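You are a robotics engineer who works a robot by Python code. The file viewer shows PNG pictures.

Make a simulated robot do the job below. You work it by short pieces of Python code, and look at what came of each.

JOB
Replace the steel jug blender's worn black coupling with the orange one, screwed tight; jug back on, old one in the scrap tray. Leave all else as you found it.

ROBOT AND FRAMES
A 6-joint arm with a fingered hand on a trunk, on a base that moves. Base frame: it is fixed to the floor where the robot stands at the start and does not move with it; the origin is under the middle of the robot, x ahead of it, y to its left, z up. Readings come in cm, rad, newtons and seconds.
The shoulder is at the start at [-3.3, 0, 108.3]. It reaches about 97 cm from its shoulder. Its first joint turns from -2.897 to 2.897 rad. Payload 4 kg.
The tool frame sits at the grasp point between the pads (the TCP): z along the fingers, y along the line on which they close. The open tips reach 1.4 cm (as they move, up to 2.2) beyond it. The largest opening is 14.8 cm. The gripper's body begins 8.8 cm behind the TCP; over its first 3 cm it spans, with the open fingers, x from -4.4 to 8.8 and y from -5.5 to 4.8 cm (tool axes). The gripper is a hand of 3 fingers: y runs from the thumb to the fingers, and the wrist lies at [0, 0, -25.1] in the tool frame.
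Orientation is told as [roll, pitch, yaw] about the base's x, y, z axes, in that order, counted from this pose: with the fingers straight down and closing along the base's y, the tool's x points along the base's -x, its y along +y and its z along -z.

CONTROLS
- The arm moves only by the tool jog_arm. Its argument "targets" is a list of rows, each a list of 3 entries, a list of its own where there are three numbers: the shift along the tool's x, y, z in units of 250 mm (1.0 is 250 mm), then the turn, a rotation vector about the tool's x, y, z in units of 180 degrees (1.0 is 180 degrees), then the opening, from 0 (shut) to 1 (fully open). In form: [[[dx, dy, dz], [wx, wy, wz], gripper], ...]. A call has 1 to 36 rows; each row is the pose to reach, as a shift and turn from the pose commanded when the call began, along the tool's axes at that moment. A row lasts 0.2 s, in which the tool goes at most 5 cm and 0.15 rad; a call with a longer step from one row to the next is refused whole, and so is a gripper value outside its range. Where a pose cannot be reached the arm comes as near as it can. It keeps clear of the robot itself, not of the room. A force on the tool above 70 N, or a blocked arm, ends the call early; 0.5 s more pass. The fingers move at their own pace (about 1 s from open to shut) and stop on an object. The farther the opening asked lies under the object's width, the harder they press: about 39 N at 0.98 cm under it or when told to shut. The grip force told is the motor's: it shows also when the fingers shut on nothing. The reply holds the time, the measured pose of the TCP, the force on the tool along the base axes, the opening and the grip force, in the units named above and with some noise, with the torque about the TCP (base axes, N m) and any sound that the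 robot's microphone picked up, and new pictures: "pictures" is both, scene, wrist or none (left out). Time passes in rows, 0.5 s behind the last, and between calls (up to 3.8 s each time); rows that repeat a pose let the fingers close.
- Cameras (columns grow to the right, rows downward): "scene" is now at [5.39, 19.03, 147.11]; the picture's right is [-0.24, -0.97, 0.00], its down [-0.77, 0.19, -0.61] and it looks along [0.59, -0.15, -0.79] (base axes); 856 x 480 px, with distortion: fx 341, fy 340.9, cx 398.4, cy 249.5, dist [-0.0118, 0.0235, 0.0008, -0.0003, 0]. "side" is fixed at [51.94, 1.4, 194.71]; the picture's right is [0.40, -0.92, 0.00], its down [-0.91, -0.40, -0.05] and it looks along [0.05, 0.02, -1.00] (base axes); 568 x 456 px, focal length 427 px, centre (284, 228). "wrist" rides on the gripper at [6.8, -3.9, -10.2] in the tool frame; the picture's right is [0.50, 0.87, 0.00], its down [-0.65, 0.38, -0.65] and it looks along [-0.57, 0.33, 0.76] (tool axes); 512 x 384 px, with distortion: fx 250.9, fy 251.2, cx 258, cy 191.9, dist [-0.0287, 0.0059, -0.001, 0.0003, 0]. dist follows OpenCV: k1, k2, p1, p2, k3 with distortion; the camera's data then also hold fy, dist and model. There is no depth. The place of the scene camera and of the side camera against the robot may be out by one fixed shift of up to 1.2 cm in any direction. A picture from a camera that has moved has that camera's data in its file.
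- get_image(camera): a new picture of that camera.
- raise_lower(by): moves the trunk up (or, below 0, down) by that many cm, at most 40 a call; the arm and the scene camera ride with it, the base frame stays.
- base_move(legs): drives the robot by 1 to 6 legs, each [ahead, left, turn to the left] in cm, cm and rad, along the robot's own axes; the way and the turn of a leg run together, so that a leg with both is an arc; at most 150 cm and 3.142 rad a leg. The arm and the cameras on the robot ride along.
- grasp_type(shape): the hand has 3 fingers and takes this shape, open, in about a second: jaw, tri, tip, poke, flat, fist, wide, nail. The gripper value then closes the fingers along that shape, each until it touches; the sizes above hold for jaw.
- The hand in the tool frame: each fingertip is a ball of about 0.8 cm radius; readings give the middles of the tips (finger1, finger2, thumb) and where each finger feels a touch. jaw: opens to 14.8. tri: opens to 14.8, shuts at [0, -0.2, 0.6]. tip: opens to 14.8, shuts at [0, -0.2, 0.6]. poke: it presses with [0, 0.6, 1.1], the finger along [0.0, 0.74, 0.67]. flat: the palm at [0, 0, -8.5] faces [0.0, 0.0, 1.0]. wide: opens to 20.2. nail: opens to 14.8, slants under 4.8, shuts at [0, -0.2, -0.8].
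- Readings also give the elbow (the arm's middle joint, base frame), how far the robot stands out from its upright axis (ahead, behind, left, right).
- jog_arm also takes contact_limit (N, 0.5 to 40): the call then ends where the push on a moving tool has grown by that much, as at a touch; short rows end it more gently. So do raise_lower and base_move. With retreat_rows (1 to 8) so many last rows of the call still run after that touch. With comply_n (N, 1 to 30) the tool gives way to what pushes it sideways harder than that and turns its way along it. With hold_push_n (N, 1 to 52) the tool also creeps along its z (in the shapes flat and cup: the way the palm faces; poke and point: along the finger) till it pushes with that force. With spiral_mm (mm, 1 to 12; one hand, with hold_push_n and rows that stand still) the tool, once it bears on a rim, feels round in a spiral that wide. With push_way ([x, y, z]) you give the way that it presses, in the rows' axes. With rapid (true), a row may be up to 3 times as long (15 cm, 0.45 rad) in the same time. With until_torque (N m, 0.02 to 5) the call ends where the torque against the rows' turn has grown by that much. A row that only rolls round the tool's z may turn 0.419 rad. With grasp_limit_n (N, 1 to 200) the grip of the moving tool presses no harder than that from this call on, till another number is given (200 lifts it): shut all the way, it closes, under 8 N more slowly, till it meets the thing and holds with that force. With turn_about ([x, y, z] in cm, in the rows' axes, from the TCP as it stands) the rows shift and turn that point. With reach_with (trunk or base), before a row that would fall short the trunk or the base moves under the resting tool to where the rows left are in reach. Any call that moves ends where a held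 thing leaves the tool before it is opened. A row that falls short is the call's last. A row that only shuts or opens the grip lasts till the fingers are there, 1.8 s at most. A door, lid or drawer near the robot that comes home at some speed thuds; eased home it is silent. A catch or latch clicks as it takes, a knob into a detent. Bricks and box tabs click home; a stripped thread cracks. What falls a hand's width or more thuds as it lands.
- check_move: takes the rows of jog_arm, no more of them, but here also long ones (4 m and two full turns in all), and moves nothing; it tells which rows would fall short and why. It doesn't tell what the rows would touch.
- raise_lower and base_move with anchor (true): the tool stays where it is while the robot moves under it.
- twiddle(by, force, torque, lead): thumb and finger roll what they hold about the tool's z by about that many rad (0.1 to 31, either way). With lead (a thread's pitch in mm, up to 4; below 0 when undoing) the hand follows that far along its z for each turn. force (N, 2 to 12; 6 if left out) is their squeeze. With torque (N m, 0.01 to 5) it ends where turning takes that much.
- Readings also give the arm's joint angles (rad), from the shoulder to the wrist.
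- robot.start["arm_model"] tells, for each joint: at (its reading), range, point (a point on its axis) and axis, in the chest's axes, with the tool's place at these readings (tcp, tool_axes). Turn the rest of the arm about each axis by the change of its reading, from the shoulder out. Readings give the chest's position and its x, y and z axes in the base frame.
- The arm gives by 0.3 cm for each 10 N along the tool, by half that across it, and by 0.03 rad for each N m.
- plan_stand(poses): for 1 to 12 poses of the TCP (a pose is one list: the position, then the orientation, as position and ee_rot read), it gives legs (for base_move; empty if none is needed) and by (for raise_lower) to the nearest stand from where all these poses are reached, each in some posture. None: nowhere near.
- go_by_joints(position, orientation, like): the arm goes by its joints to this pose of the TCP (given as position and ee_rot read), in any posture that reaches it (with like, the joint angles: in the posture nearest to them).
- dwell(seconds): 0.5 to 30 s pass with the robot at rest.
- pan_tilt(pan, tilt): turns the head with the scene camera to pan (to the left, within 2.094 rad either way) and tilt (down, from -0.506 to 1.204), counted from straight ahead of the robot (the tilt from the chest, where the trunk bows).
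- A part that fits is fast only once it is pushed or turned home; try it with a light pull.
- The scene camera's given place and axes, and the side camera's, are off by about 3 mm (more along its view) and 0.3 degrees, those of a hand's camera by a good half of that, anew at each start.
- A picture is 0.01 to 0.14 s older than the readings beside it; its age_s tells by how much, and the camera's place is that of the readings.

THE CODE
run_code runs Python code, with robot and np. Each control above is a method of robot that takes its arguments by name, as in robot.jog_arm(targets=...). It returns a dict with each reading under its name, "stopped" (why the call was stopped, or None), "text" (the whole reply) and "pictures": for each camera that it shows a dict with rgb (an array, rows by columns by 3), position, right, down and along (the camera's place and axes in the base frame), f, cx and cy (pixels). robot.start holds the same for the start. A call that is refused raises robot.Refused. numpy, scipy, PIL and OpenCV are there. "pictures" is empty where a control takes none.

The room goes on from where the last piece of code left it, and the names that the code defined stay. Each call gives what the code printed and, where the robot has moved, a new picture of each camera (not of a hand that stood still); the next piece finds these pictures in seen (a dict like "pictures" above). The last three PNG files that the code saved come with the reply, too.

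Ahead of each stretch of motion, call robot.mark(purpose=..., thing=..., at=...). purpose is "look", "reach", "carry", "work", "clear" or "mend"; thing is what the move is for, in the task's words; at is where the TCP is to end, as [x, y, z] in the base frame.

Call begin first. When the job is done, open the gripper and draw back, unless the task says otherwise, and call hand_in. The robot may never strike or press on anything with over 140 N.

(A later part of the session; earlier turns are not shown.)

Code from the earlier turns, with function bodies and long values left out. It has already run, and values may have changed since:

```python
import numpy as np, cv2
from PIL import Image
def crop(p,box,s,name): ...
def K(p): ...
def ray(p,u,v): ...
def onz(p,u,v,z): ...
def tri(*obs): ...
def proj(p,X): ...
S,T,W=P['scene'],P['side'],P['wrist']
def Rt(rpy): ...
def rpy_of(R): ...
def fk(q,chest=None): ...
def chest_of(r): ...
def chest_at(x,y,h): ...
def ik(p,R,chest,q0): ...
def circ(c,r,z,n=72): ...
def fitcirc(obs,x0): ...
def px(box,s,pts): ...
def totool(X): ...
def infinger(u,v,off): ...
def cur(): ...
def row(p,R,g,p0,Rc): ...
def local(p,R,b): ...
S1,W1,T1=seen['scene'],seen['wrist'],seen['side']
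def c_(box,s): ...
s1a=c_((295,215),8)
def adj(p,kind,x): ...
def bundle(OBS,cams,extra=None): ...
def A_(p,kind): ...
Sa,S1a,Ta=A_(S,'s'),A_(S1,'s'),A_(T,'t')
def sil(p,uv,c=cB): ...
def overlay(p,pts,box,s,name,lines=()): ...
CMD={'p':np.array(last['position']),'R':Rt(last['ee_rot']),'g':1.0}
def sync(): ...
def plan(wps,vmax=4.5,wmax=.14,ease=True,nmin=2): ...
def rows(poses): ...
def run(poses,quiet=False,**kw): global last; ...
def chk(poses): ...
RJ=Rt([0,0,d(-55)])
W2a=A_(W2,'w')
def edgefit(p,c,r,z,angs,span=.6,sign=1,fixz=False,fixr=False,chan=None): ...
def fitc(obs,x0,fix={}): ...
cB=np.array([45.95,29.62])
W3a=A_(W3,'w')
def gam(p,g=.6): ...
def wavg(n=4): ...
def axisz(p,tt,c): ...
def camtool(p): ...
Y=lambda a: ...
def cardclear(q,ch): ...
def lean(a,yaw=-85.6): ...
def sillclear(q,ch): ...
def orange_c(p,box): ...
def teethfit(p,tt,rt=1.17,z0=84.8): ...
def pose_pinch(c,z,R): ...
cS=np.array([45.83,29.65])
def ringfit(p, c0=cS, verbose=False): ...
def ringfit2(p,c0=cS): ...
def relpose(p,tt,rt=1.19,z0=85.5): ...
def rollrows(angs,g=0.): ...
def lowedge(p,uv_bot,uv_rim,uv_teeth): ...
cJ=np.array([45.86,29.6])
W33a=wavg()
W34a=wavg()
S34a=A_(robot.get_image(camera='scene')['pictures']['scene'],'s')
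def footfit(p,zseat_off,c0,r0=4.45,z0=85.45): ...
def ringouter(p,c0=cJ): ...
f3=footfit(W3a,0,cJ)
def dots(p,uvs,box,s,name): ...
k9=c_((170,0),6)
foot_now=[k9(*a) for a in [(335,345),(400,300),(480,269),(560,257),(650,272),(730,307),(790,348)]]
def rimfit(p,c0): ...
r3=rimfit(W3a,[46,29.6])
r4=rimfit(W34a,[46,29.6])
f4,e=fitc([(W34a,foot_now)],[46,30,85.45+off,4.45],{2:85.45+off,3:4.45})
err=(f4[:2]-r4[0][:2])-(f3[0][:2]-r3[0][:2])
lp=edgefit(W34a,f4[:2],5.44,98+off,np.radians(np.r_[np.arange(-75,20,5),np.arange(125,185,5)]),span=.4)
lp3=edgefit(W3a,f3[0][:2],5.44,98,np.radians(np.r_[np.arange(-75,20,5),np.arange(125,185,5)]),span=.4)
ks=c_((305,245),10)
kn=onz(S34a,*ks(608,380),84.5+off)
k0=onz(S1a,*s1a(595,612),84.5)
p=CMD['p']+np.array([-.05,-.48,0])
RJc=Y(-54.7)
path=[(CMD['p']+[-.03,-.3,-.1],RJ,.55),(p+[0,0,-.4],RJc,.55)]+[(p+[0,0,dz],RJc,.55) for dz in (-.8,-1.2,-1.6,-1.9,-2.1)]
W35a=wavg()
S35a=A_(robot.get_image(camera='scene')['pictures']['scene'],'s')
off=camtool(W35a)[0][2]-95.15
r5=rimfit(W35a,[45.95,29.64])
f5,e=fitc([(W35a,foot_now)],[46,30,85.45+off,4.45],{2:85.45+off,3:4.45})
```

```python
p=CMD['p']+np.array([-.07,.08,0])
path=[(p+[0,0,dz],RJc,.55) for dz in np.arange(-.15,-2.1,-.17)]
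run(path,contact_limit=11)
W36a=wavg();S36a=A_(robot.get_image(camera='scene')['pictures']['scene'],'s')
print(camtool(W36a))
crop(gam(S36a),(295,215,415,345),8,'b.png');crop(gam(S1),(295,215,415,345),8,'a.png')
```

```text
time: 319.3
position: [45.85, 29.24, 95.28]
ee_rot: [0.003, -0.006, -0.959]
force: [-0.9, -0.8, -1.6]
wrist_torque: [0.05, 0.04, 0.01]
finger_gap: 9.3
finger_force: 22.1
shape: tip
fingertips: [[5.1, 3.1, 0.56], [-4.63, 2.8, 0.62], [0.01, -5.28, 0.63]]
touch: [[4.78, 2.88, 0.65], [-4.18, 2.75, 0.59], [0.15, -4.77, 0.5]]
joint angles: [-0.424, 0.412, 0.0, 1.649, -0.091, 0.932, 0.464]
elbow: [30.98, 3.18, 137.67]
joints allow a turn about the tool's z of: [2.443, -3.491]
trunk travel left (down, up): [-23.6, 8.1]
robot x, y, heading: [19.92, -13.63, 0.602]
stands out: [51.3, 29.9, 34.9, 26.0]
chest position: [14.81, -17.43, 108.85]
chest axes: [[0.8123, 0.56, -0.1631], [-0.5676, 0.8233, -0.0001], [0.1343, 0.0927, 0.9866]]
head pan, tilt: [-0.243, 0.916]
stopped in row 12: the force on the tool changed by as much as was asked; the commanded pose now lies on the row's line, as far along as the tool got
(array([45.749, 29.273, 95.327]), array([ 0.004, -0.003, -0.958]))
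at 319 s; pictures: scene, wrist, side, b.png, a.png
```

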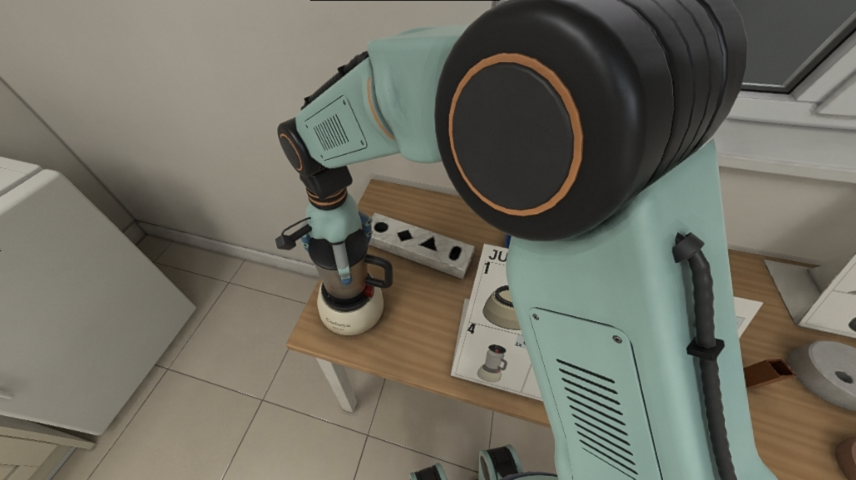

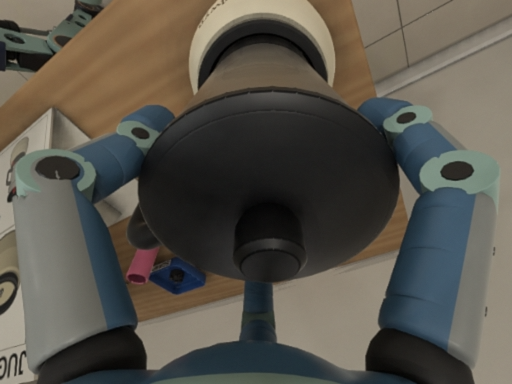

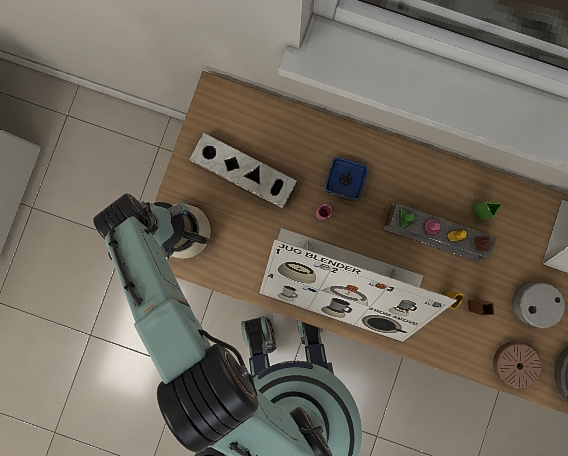

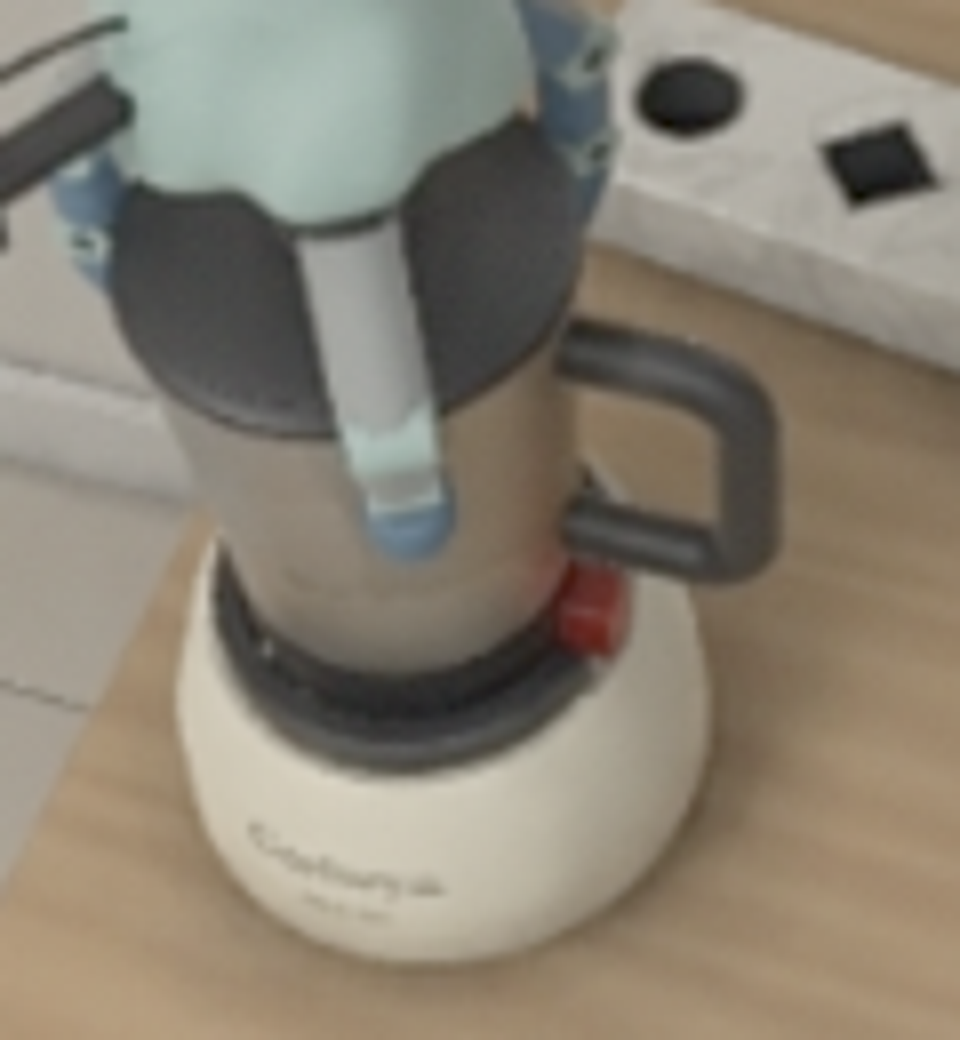

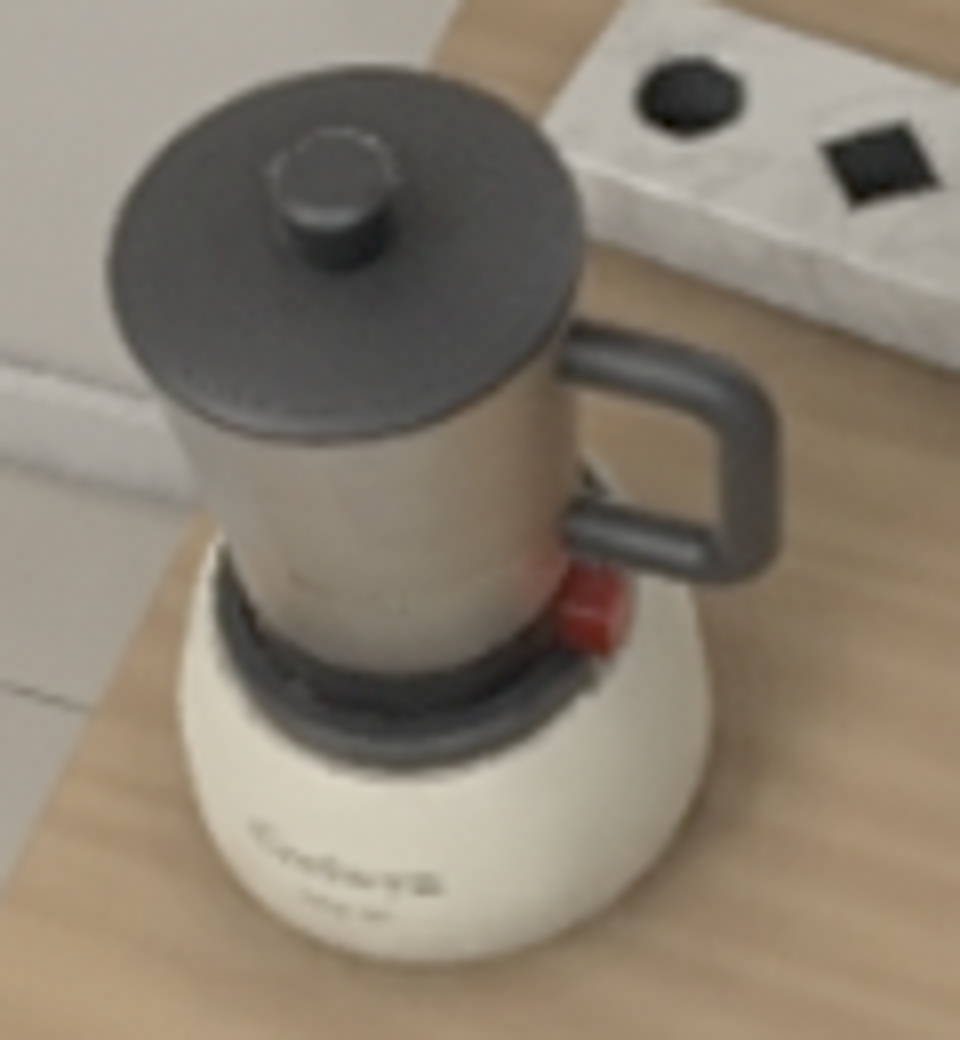

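```python
p=CMD['p'].copy();CMD['R']=RJc
robot.mark(purpose="clear",thing="steel jug",at=[45.9,29.5,106])
pc_=np.array([45.85,29.5,p[2]])
path=[(p+[0,0,-.08],RJc,.72),(p+[0,0,-.08],RJc,.88),((p+pc_)/2,RJc,1.),(pc_+[0,0,1],RJc,1.),(pc_+[0,0,3.5],RJc,1.),(pc_+[0,0,6.5],RJc,1.),(pc_+[0,0,9],RJc,1.),(pc_+[0,0,10.2],RJc,1.)]
run(path)
W37a=wavg();S37a=A_(robot.get_image(camera='scene')['pictures']['scene'],'s')
for n_,p_ in (('before',W2a),('now',W37a)):
    lp=edgefit(p_,cB,5.44,98,np.radians(np.arange(0,360,5)),span=.4)
    x,e=fitc([(p_,lp)],[46,29.6,98,5.44],{3:5.44});r_=rimfit(p_,[45.9,29.62])
    print(n_,x,e,len(lp),'rim',r_[:3],camtool(p_)[0])
crop(gam(S37a),(295,215,415,345),8,'b.png');crop(gam(W37a),(150,0,370,230),5,'a.png')
```

```text
time: 322.5
position: [45.62, 29.6, 105.48]
ee_rot: [0.003, -0.006, -0.959]
force: [0.6, 0.5, 0.6]
wrist_torque: [-0.01, 0.0, 0.0]
finger_gap: 14.74
finger_force: 0.0
shape: tip
fingertips: [[7.08, 4.11, 0.59], [-7.12, 4.1, 0.64], [0.02, -8.23, 0.54]]
joint angles: [-0.443, 0.309, 0.0, 1.504, -0.082, 1.18, 0.461]
elbow: [29.27, 0.21, 140.71]
joints allow a turn about the tool's z of: [2.443, -3.316]
trunk travel left (down, up): [-23.6, 8.1]
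robot x, y, heading: [19.91, -13.64, 0.602]
stands out: [51.0, 29.9, 34.9, 26.0]
chest position: [14.81, -17.45, 108.85]
chest axes: [[0.8123, 0.56, -0.1631], [-0.5676, 0.8233, 0.0001], [0.1343, 0.0925, 0.9866]]
head pan, tilt: [-0.243, 0.916]
before [45.933 29.642 97.989  5.44 ] 0.022421950709063054 68 rim (array([45.888, 29.682, 82.55 ,  5.735]), np.float64(0.019), 36) [ 46.036  29.554 104.775]
now [45.882 29.414 98.042  5.44 ] 0.014451141020501268 66 rim (array([45.86 , 29.551, 82.55 ,  5.733]), np.float64(0.03), 36) [ 45.572  29.316 105.546]
at 322 s; pictures: scene, wrist, side, b.png, a.png
```

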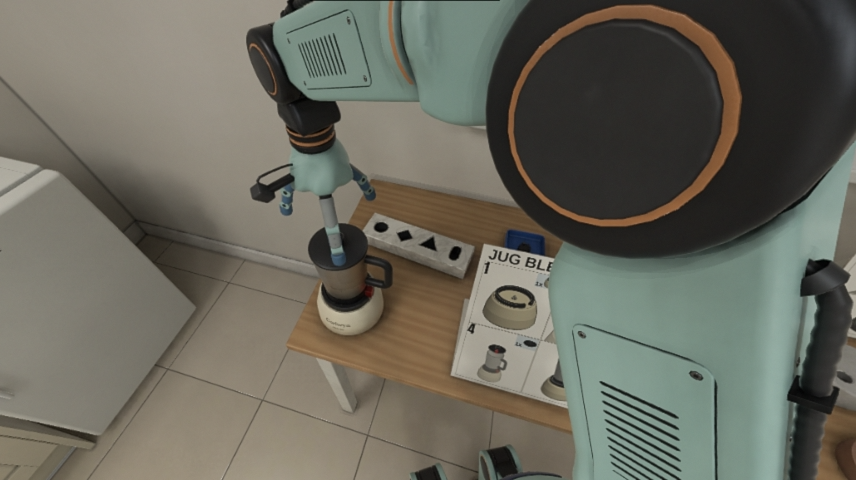

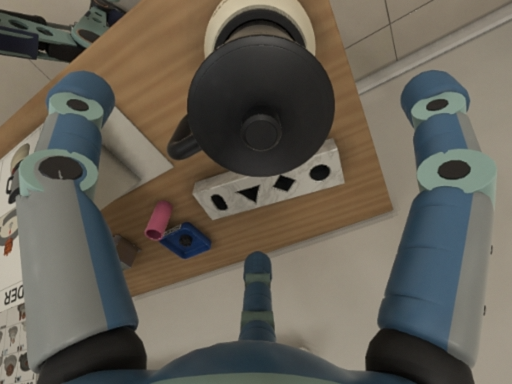

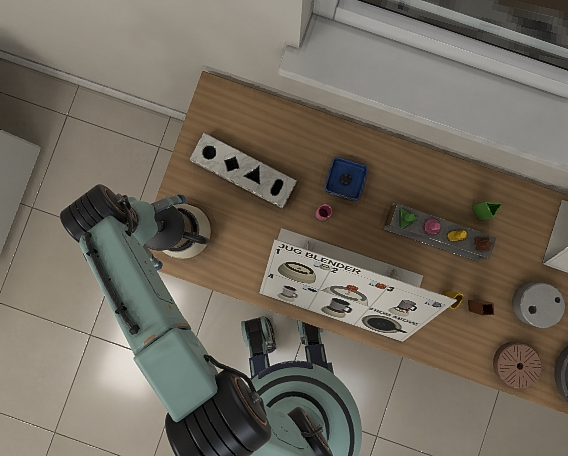

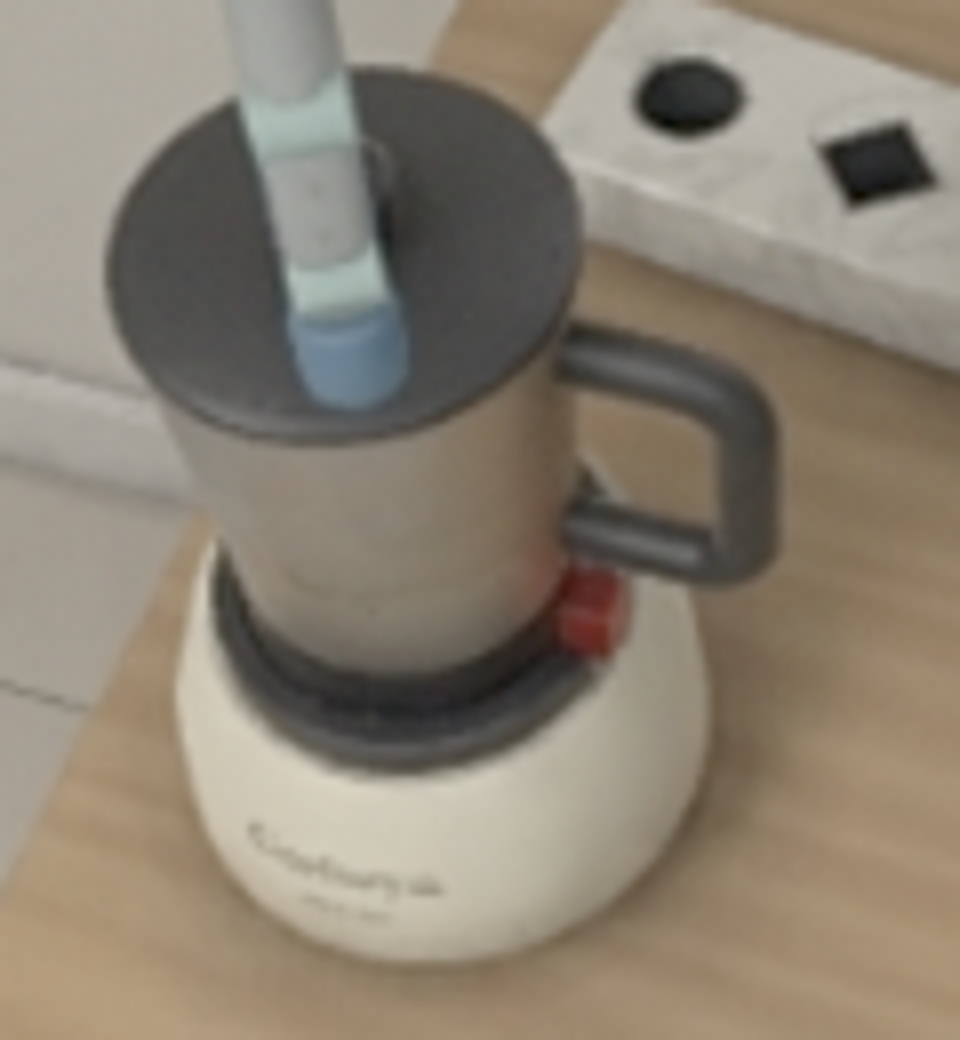

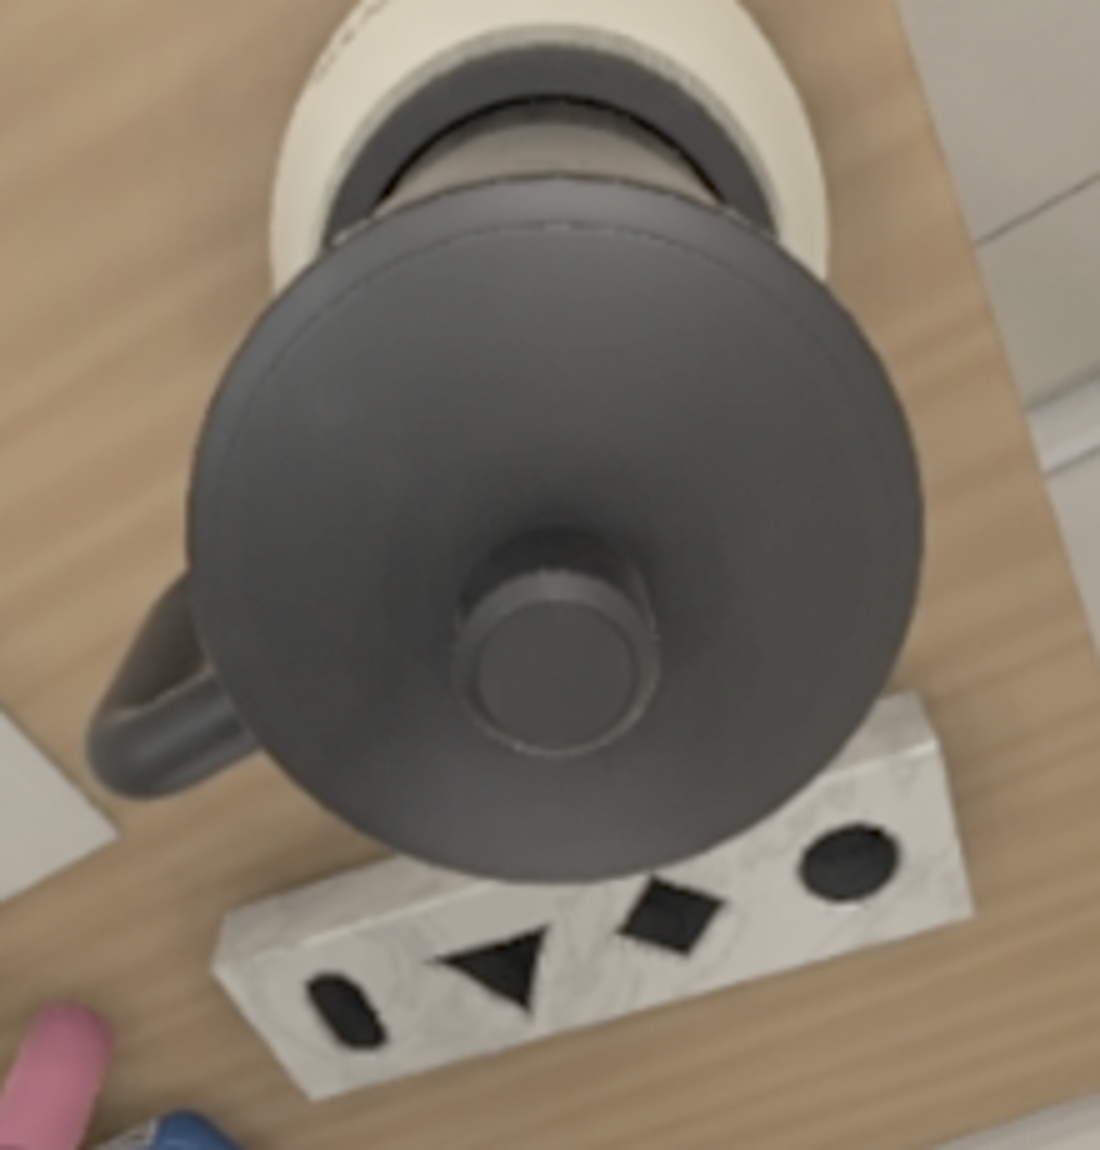

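```python
robot.mark(purpose="clear",thing="steel jug",at=[36,15,113])
run(plan([([43.5,26,110],RJc,1),([36,15,113],RJc,1)],vmax=4))
Tn=robot.get_image(camera='side')['pictures']['side']
a=T['rgb'].astype(float);b=Tn['rgb'].astype(float);b*=a[100:200,200:320].mean()/b[100:200,200:320].mean()
df=np.clip(np.abs(a-b).max(2)*3,0,255).astype(np.uint8)
Image.fromarray(df).resize((1136,912)).save('a.png')
crop(Tn,(120,110,520,290),3,'b.png')
```

```text
time: 324.3
position: [35.75, 15.28, 112.81]
ee_rot: [0.005, -0.006, -0.958]
force: [-0.8, -0.2, -0.3]
wrist_torque: [-0.02, 0.02, 0.06]
finger_gap: 14.74
finger_force: 0.2
shape: tip
fingertips: [[7.08, 4.11, 0.59], [-7.12, 4.1, 0.64], [0.02, -8.23, 0.54]]
joint angles: [-0.503, -0.192, 0.0, 1.957, -0.091, 1.232, 0.518]
elbow: [20.72, -15.27, 146.02]
joints allow a turn about the tool's z of: [2.443, -3.491]
trunk travel left (down, up): [-23.6, 8.1]
robot x, y, heading: [19.91, -13.63, 0.602]
stands out: [34.7, 29.9, 34.9, 26.0]
chest position: [14.81, -17.44, 108.85]
chest axes: [[0.8123, 0.56, -0.1631], [-0.5676, 0.8233, 0.0], [0.1343, 0.0926, 0.9866]]
head pan, tilt: [-0.243, 0.916]
at 324 s; pictures: scene, wrist, side, a.png, b.png
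```

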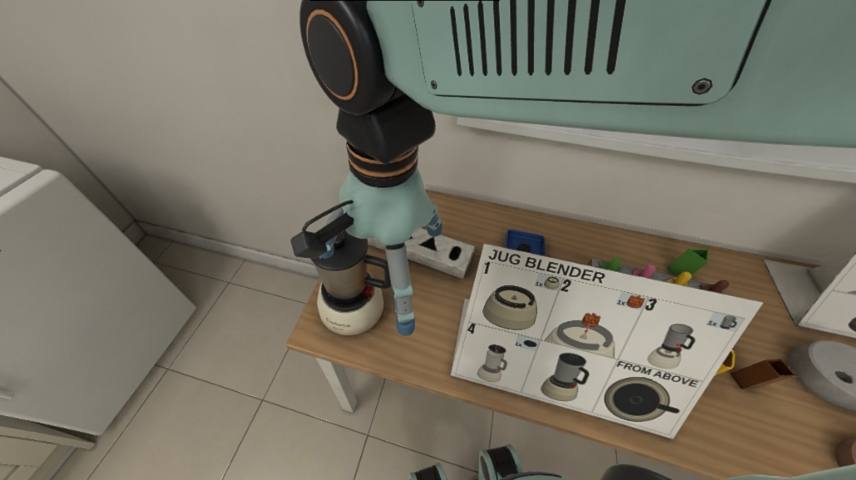

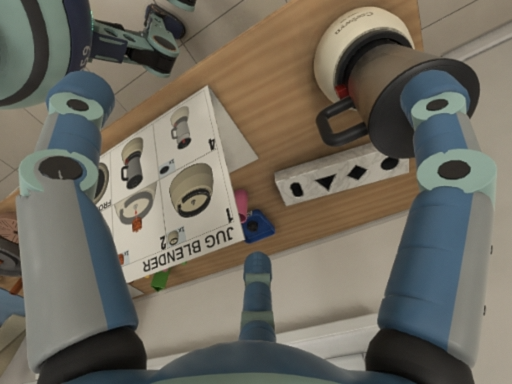

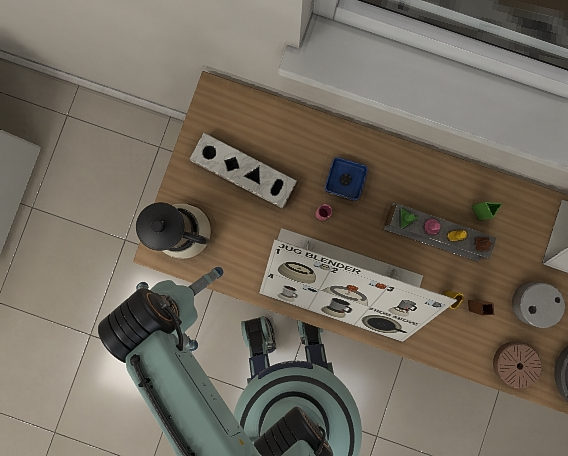

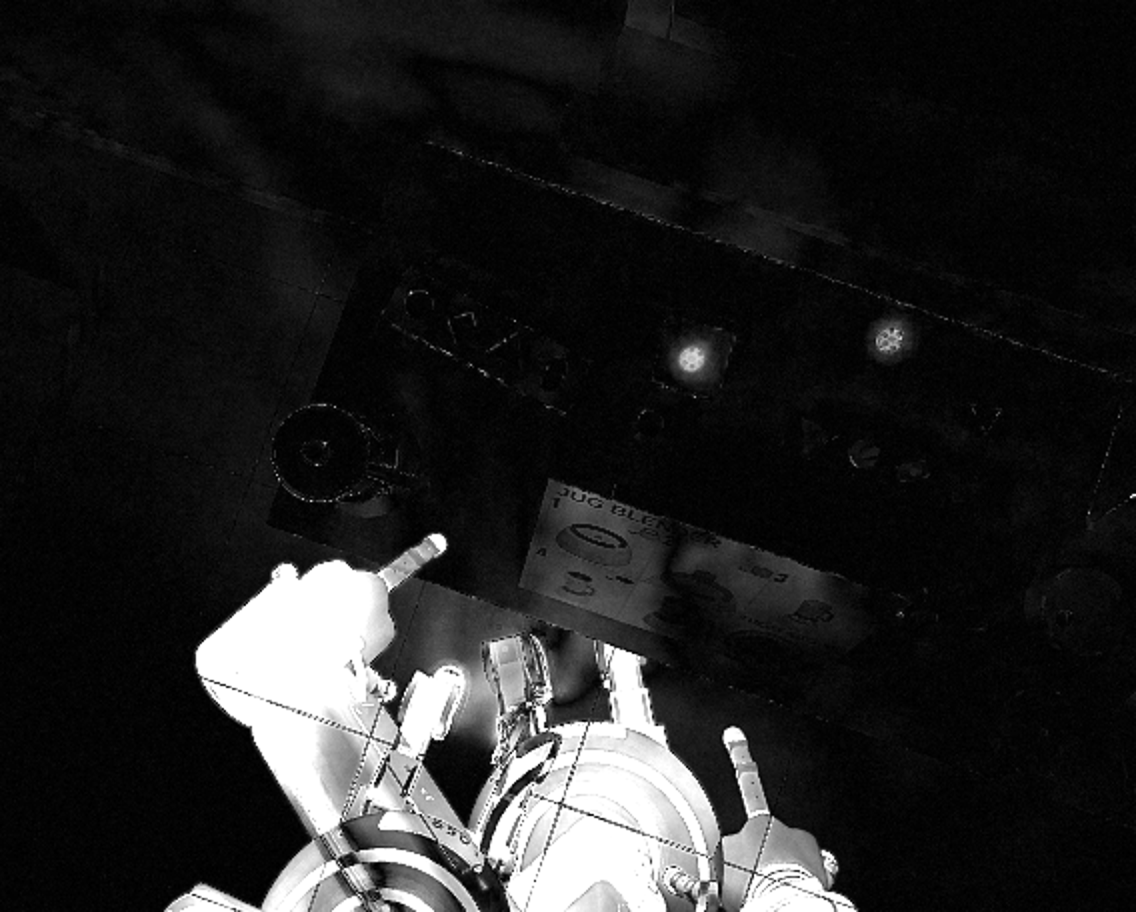

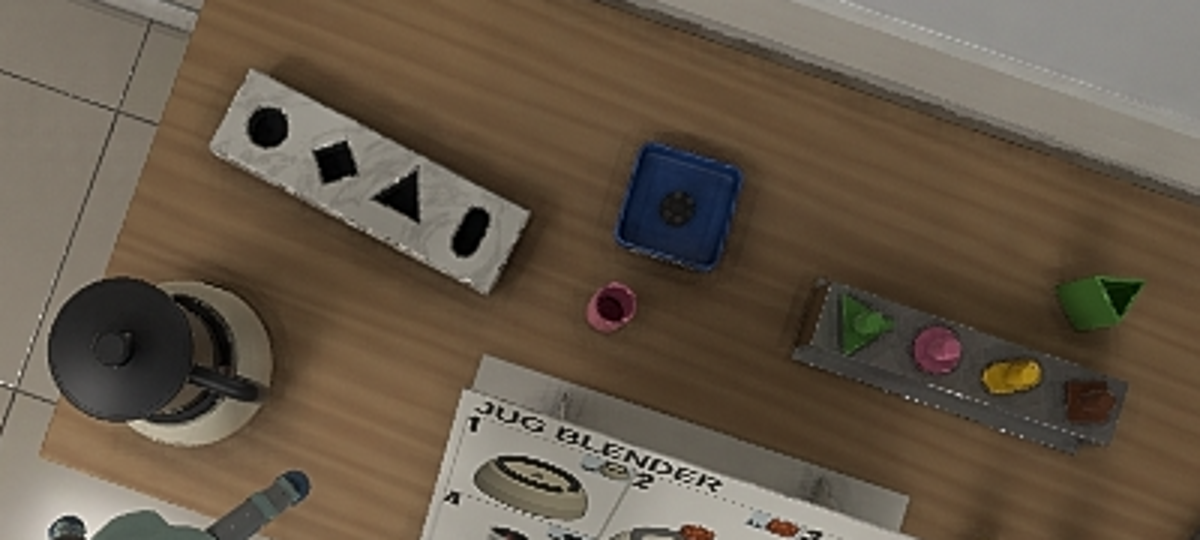

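Request:
hand_in()

```text
Handed in.
```

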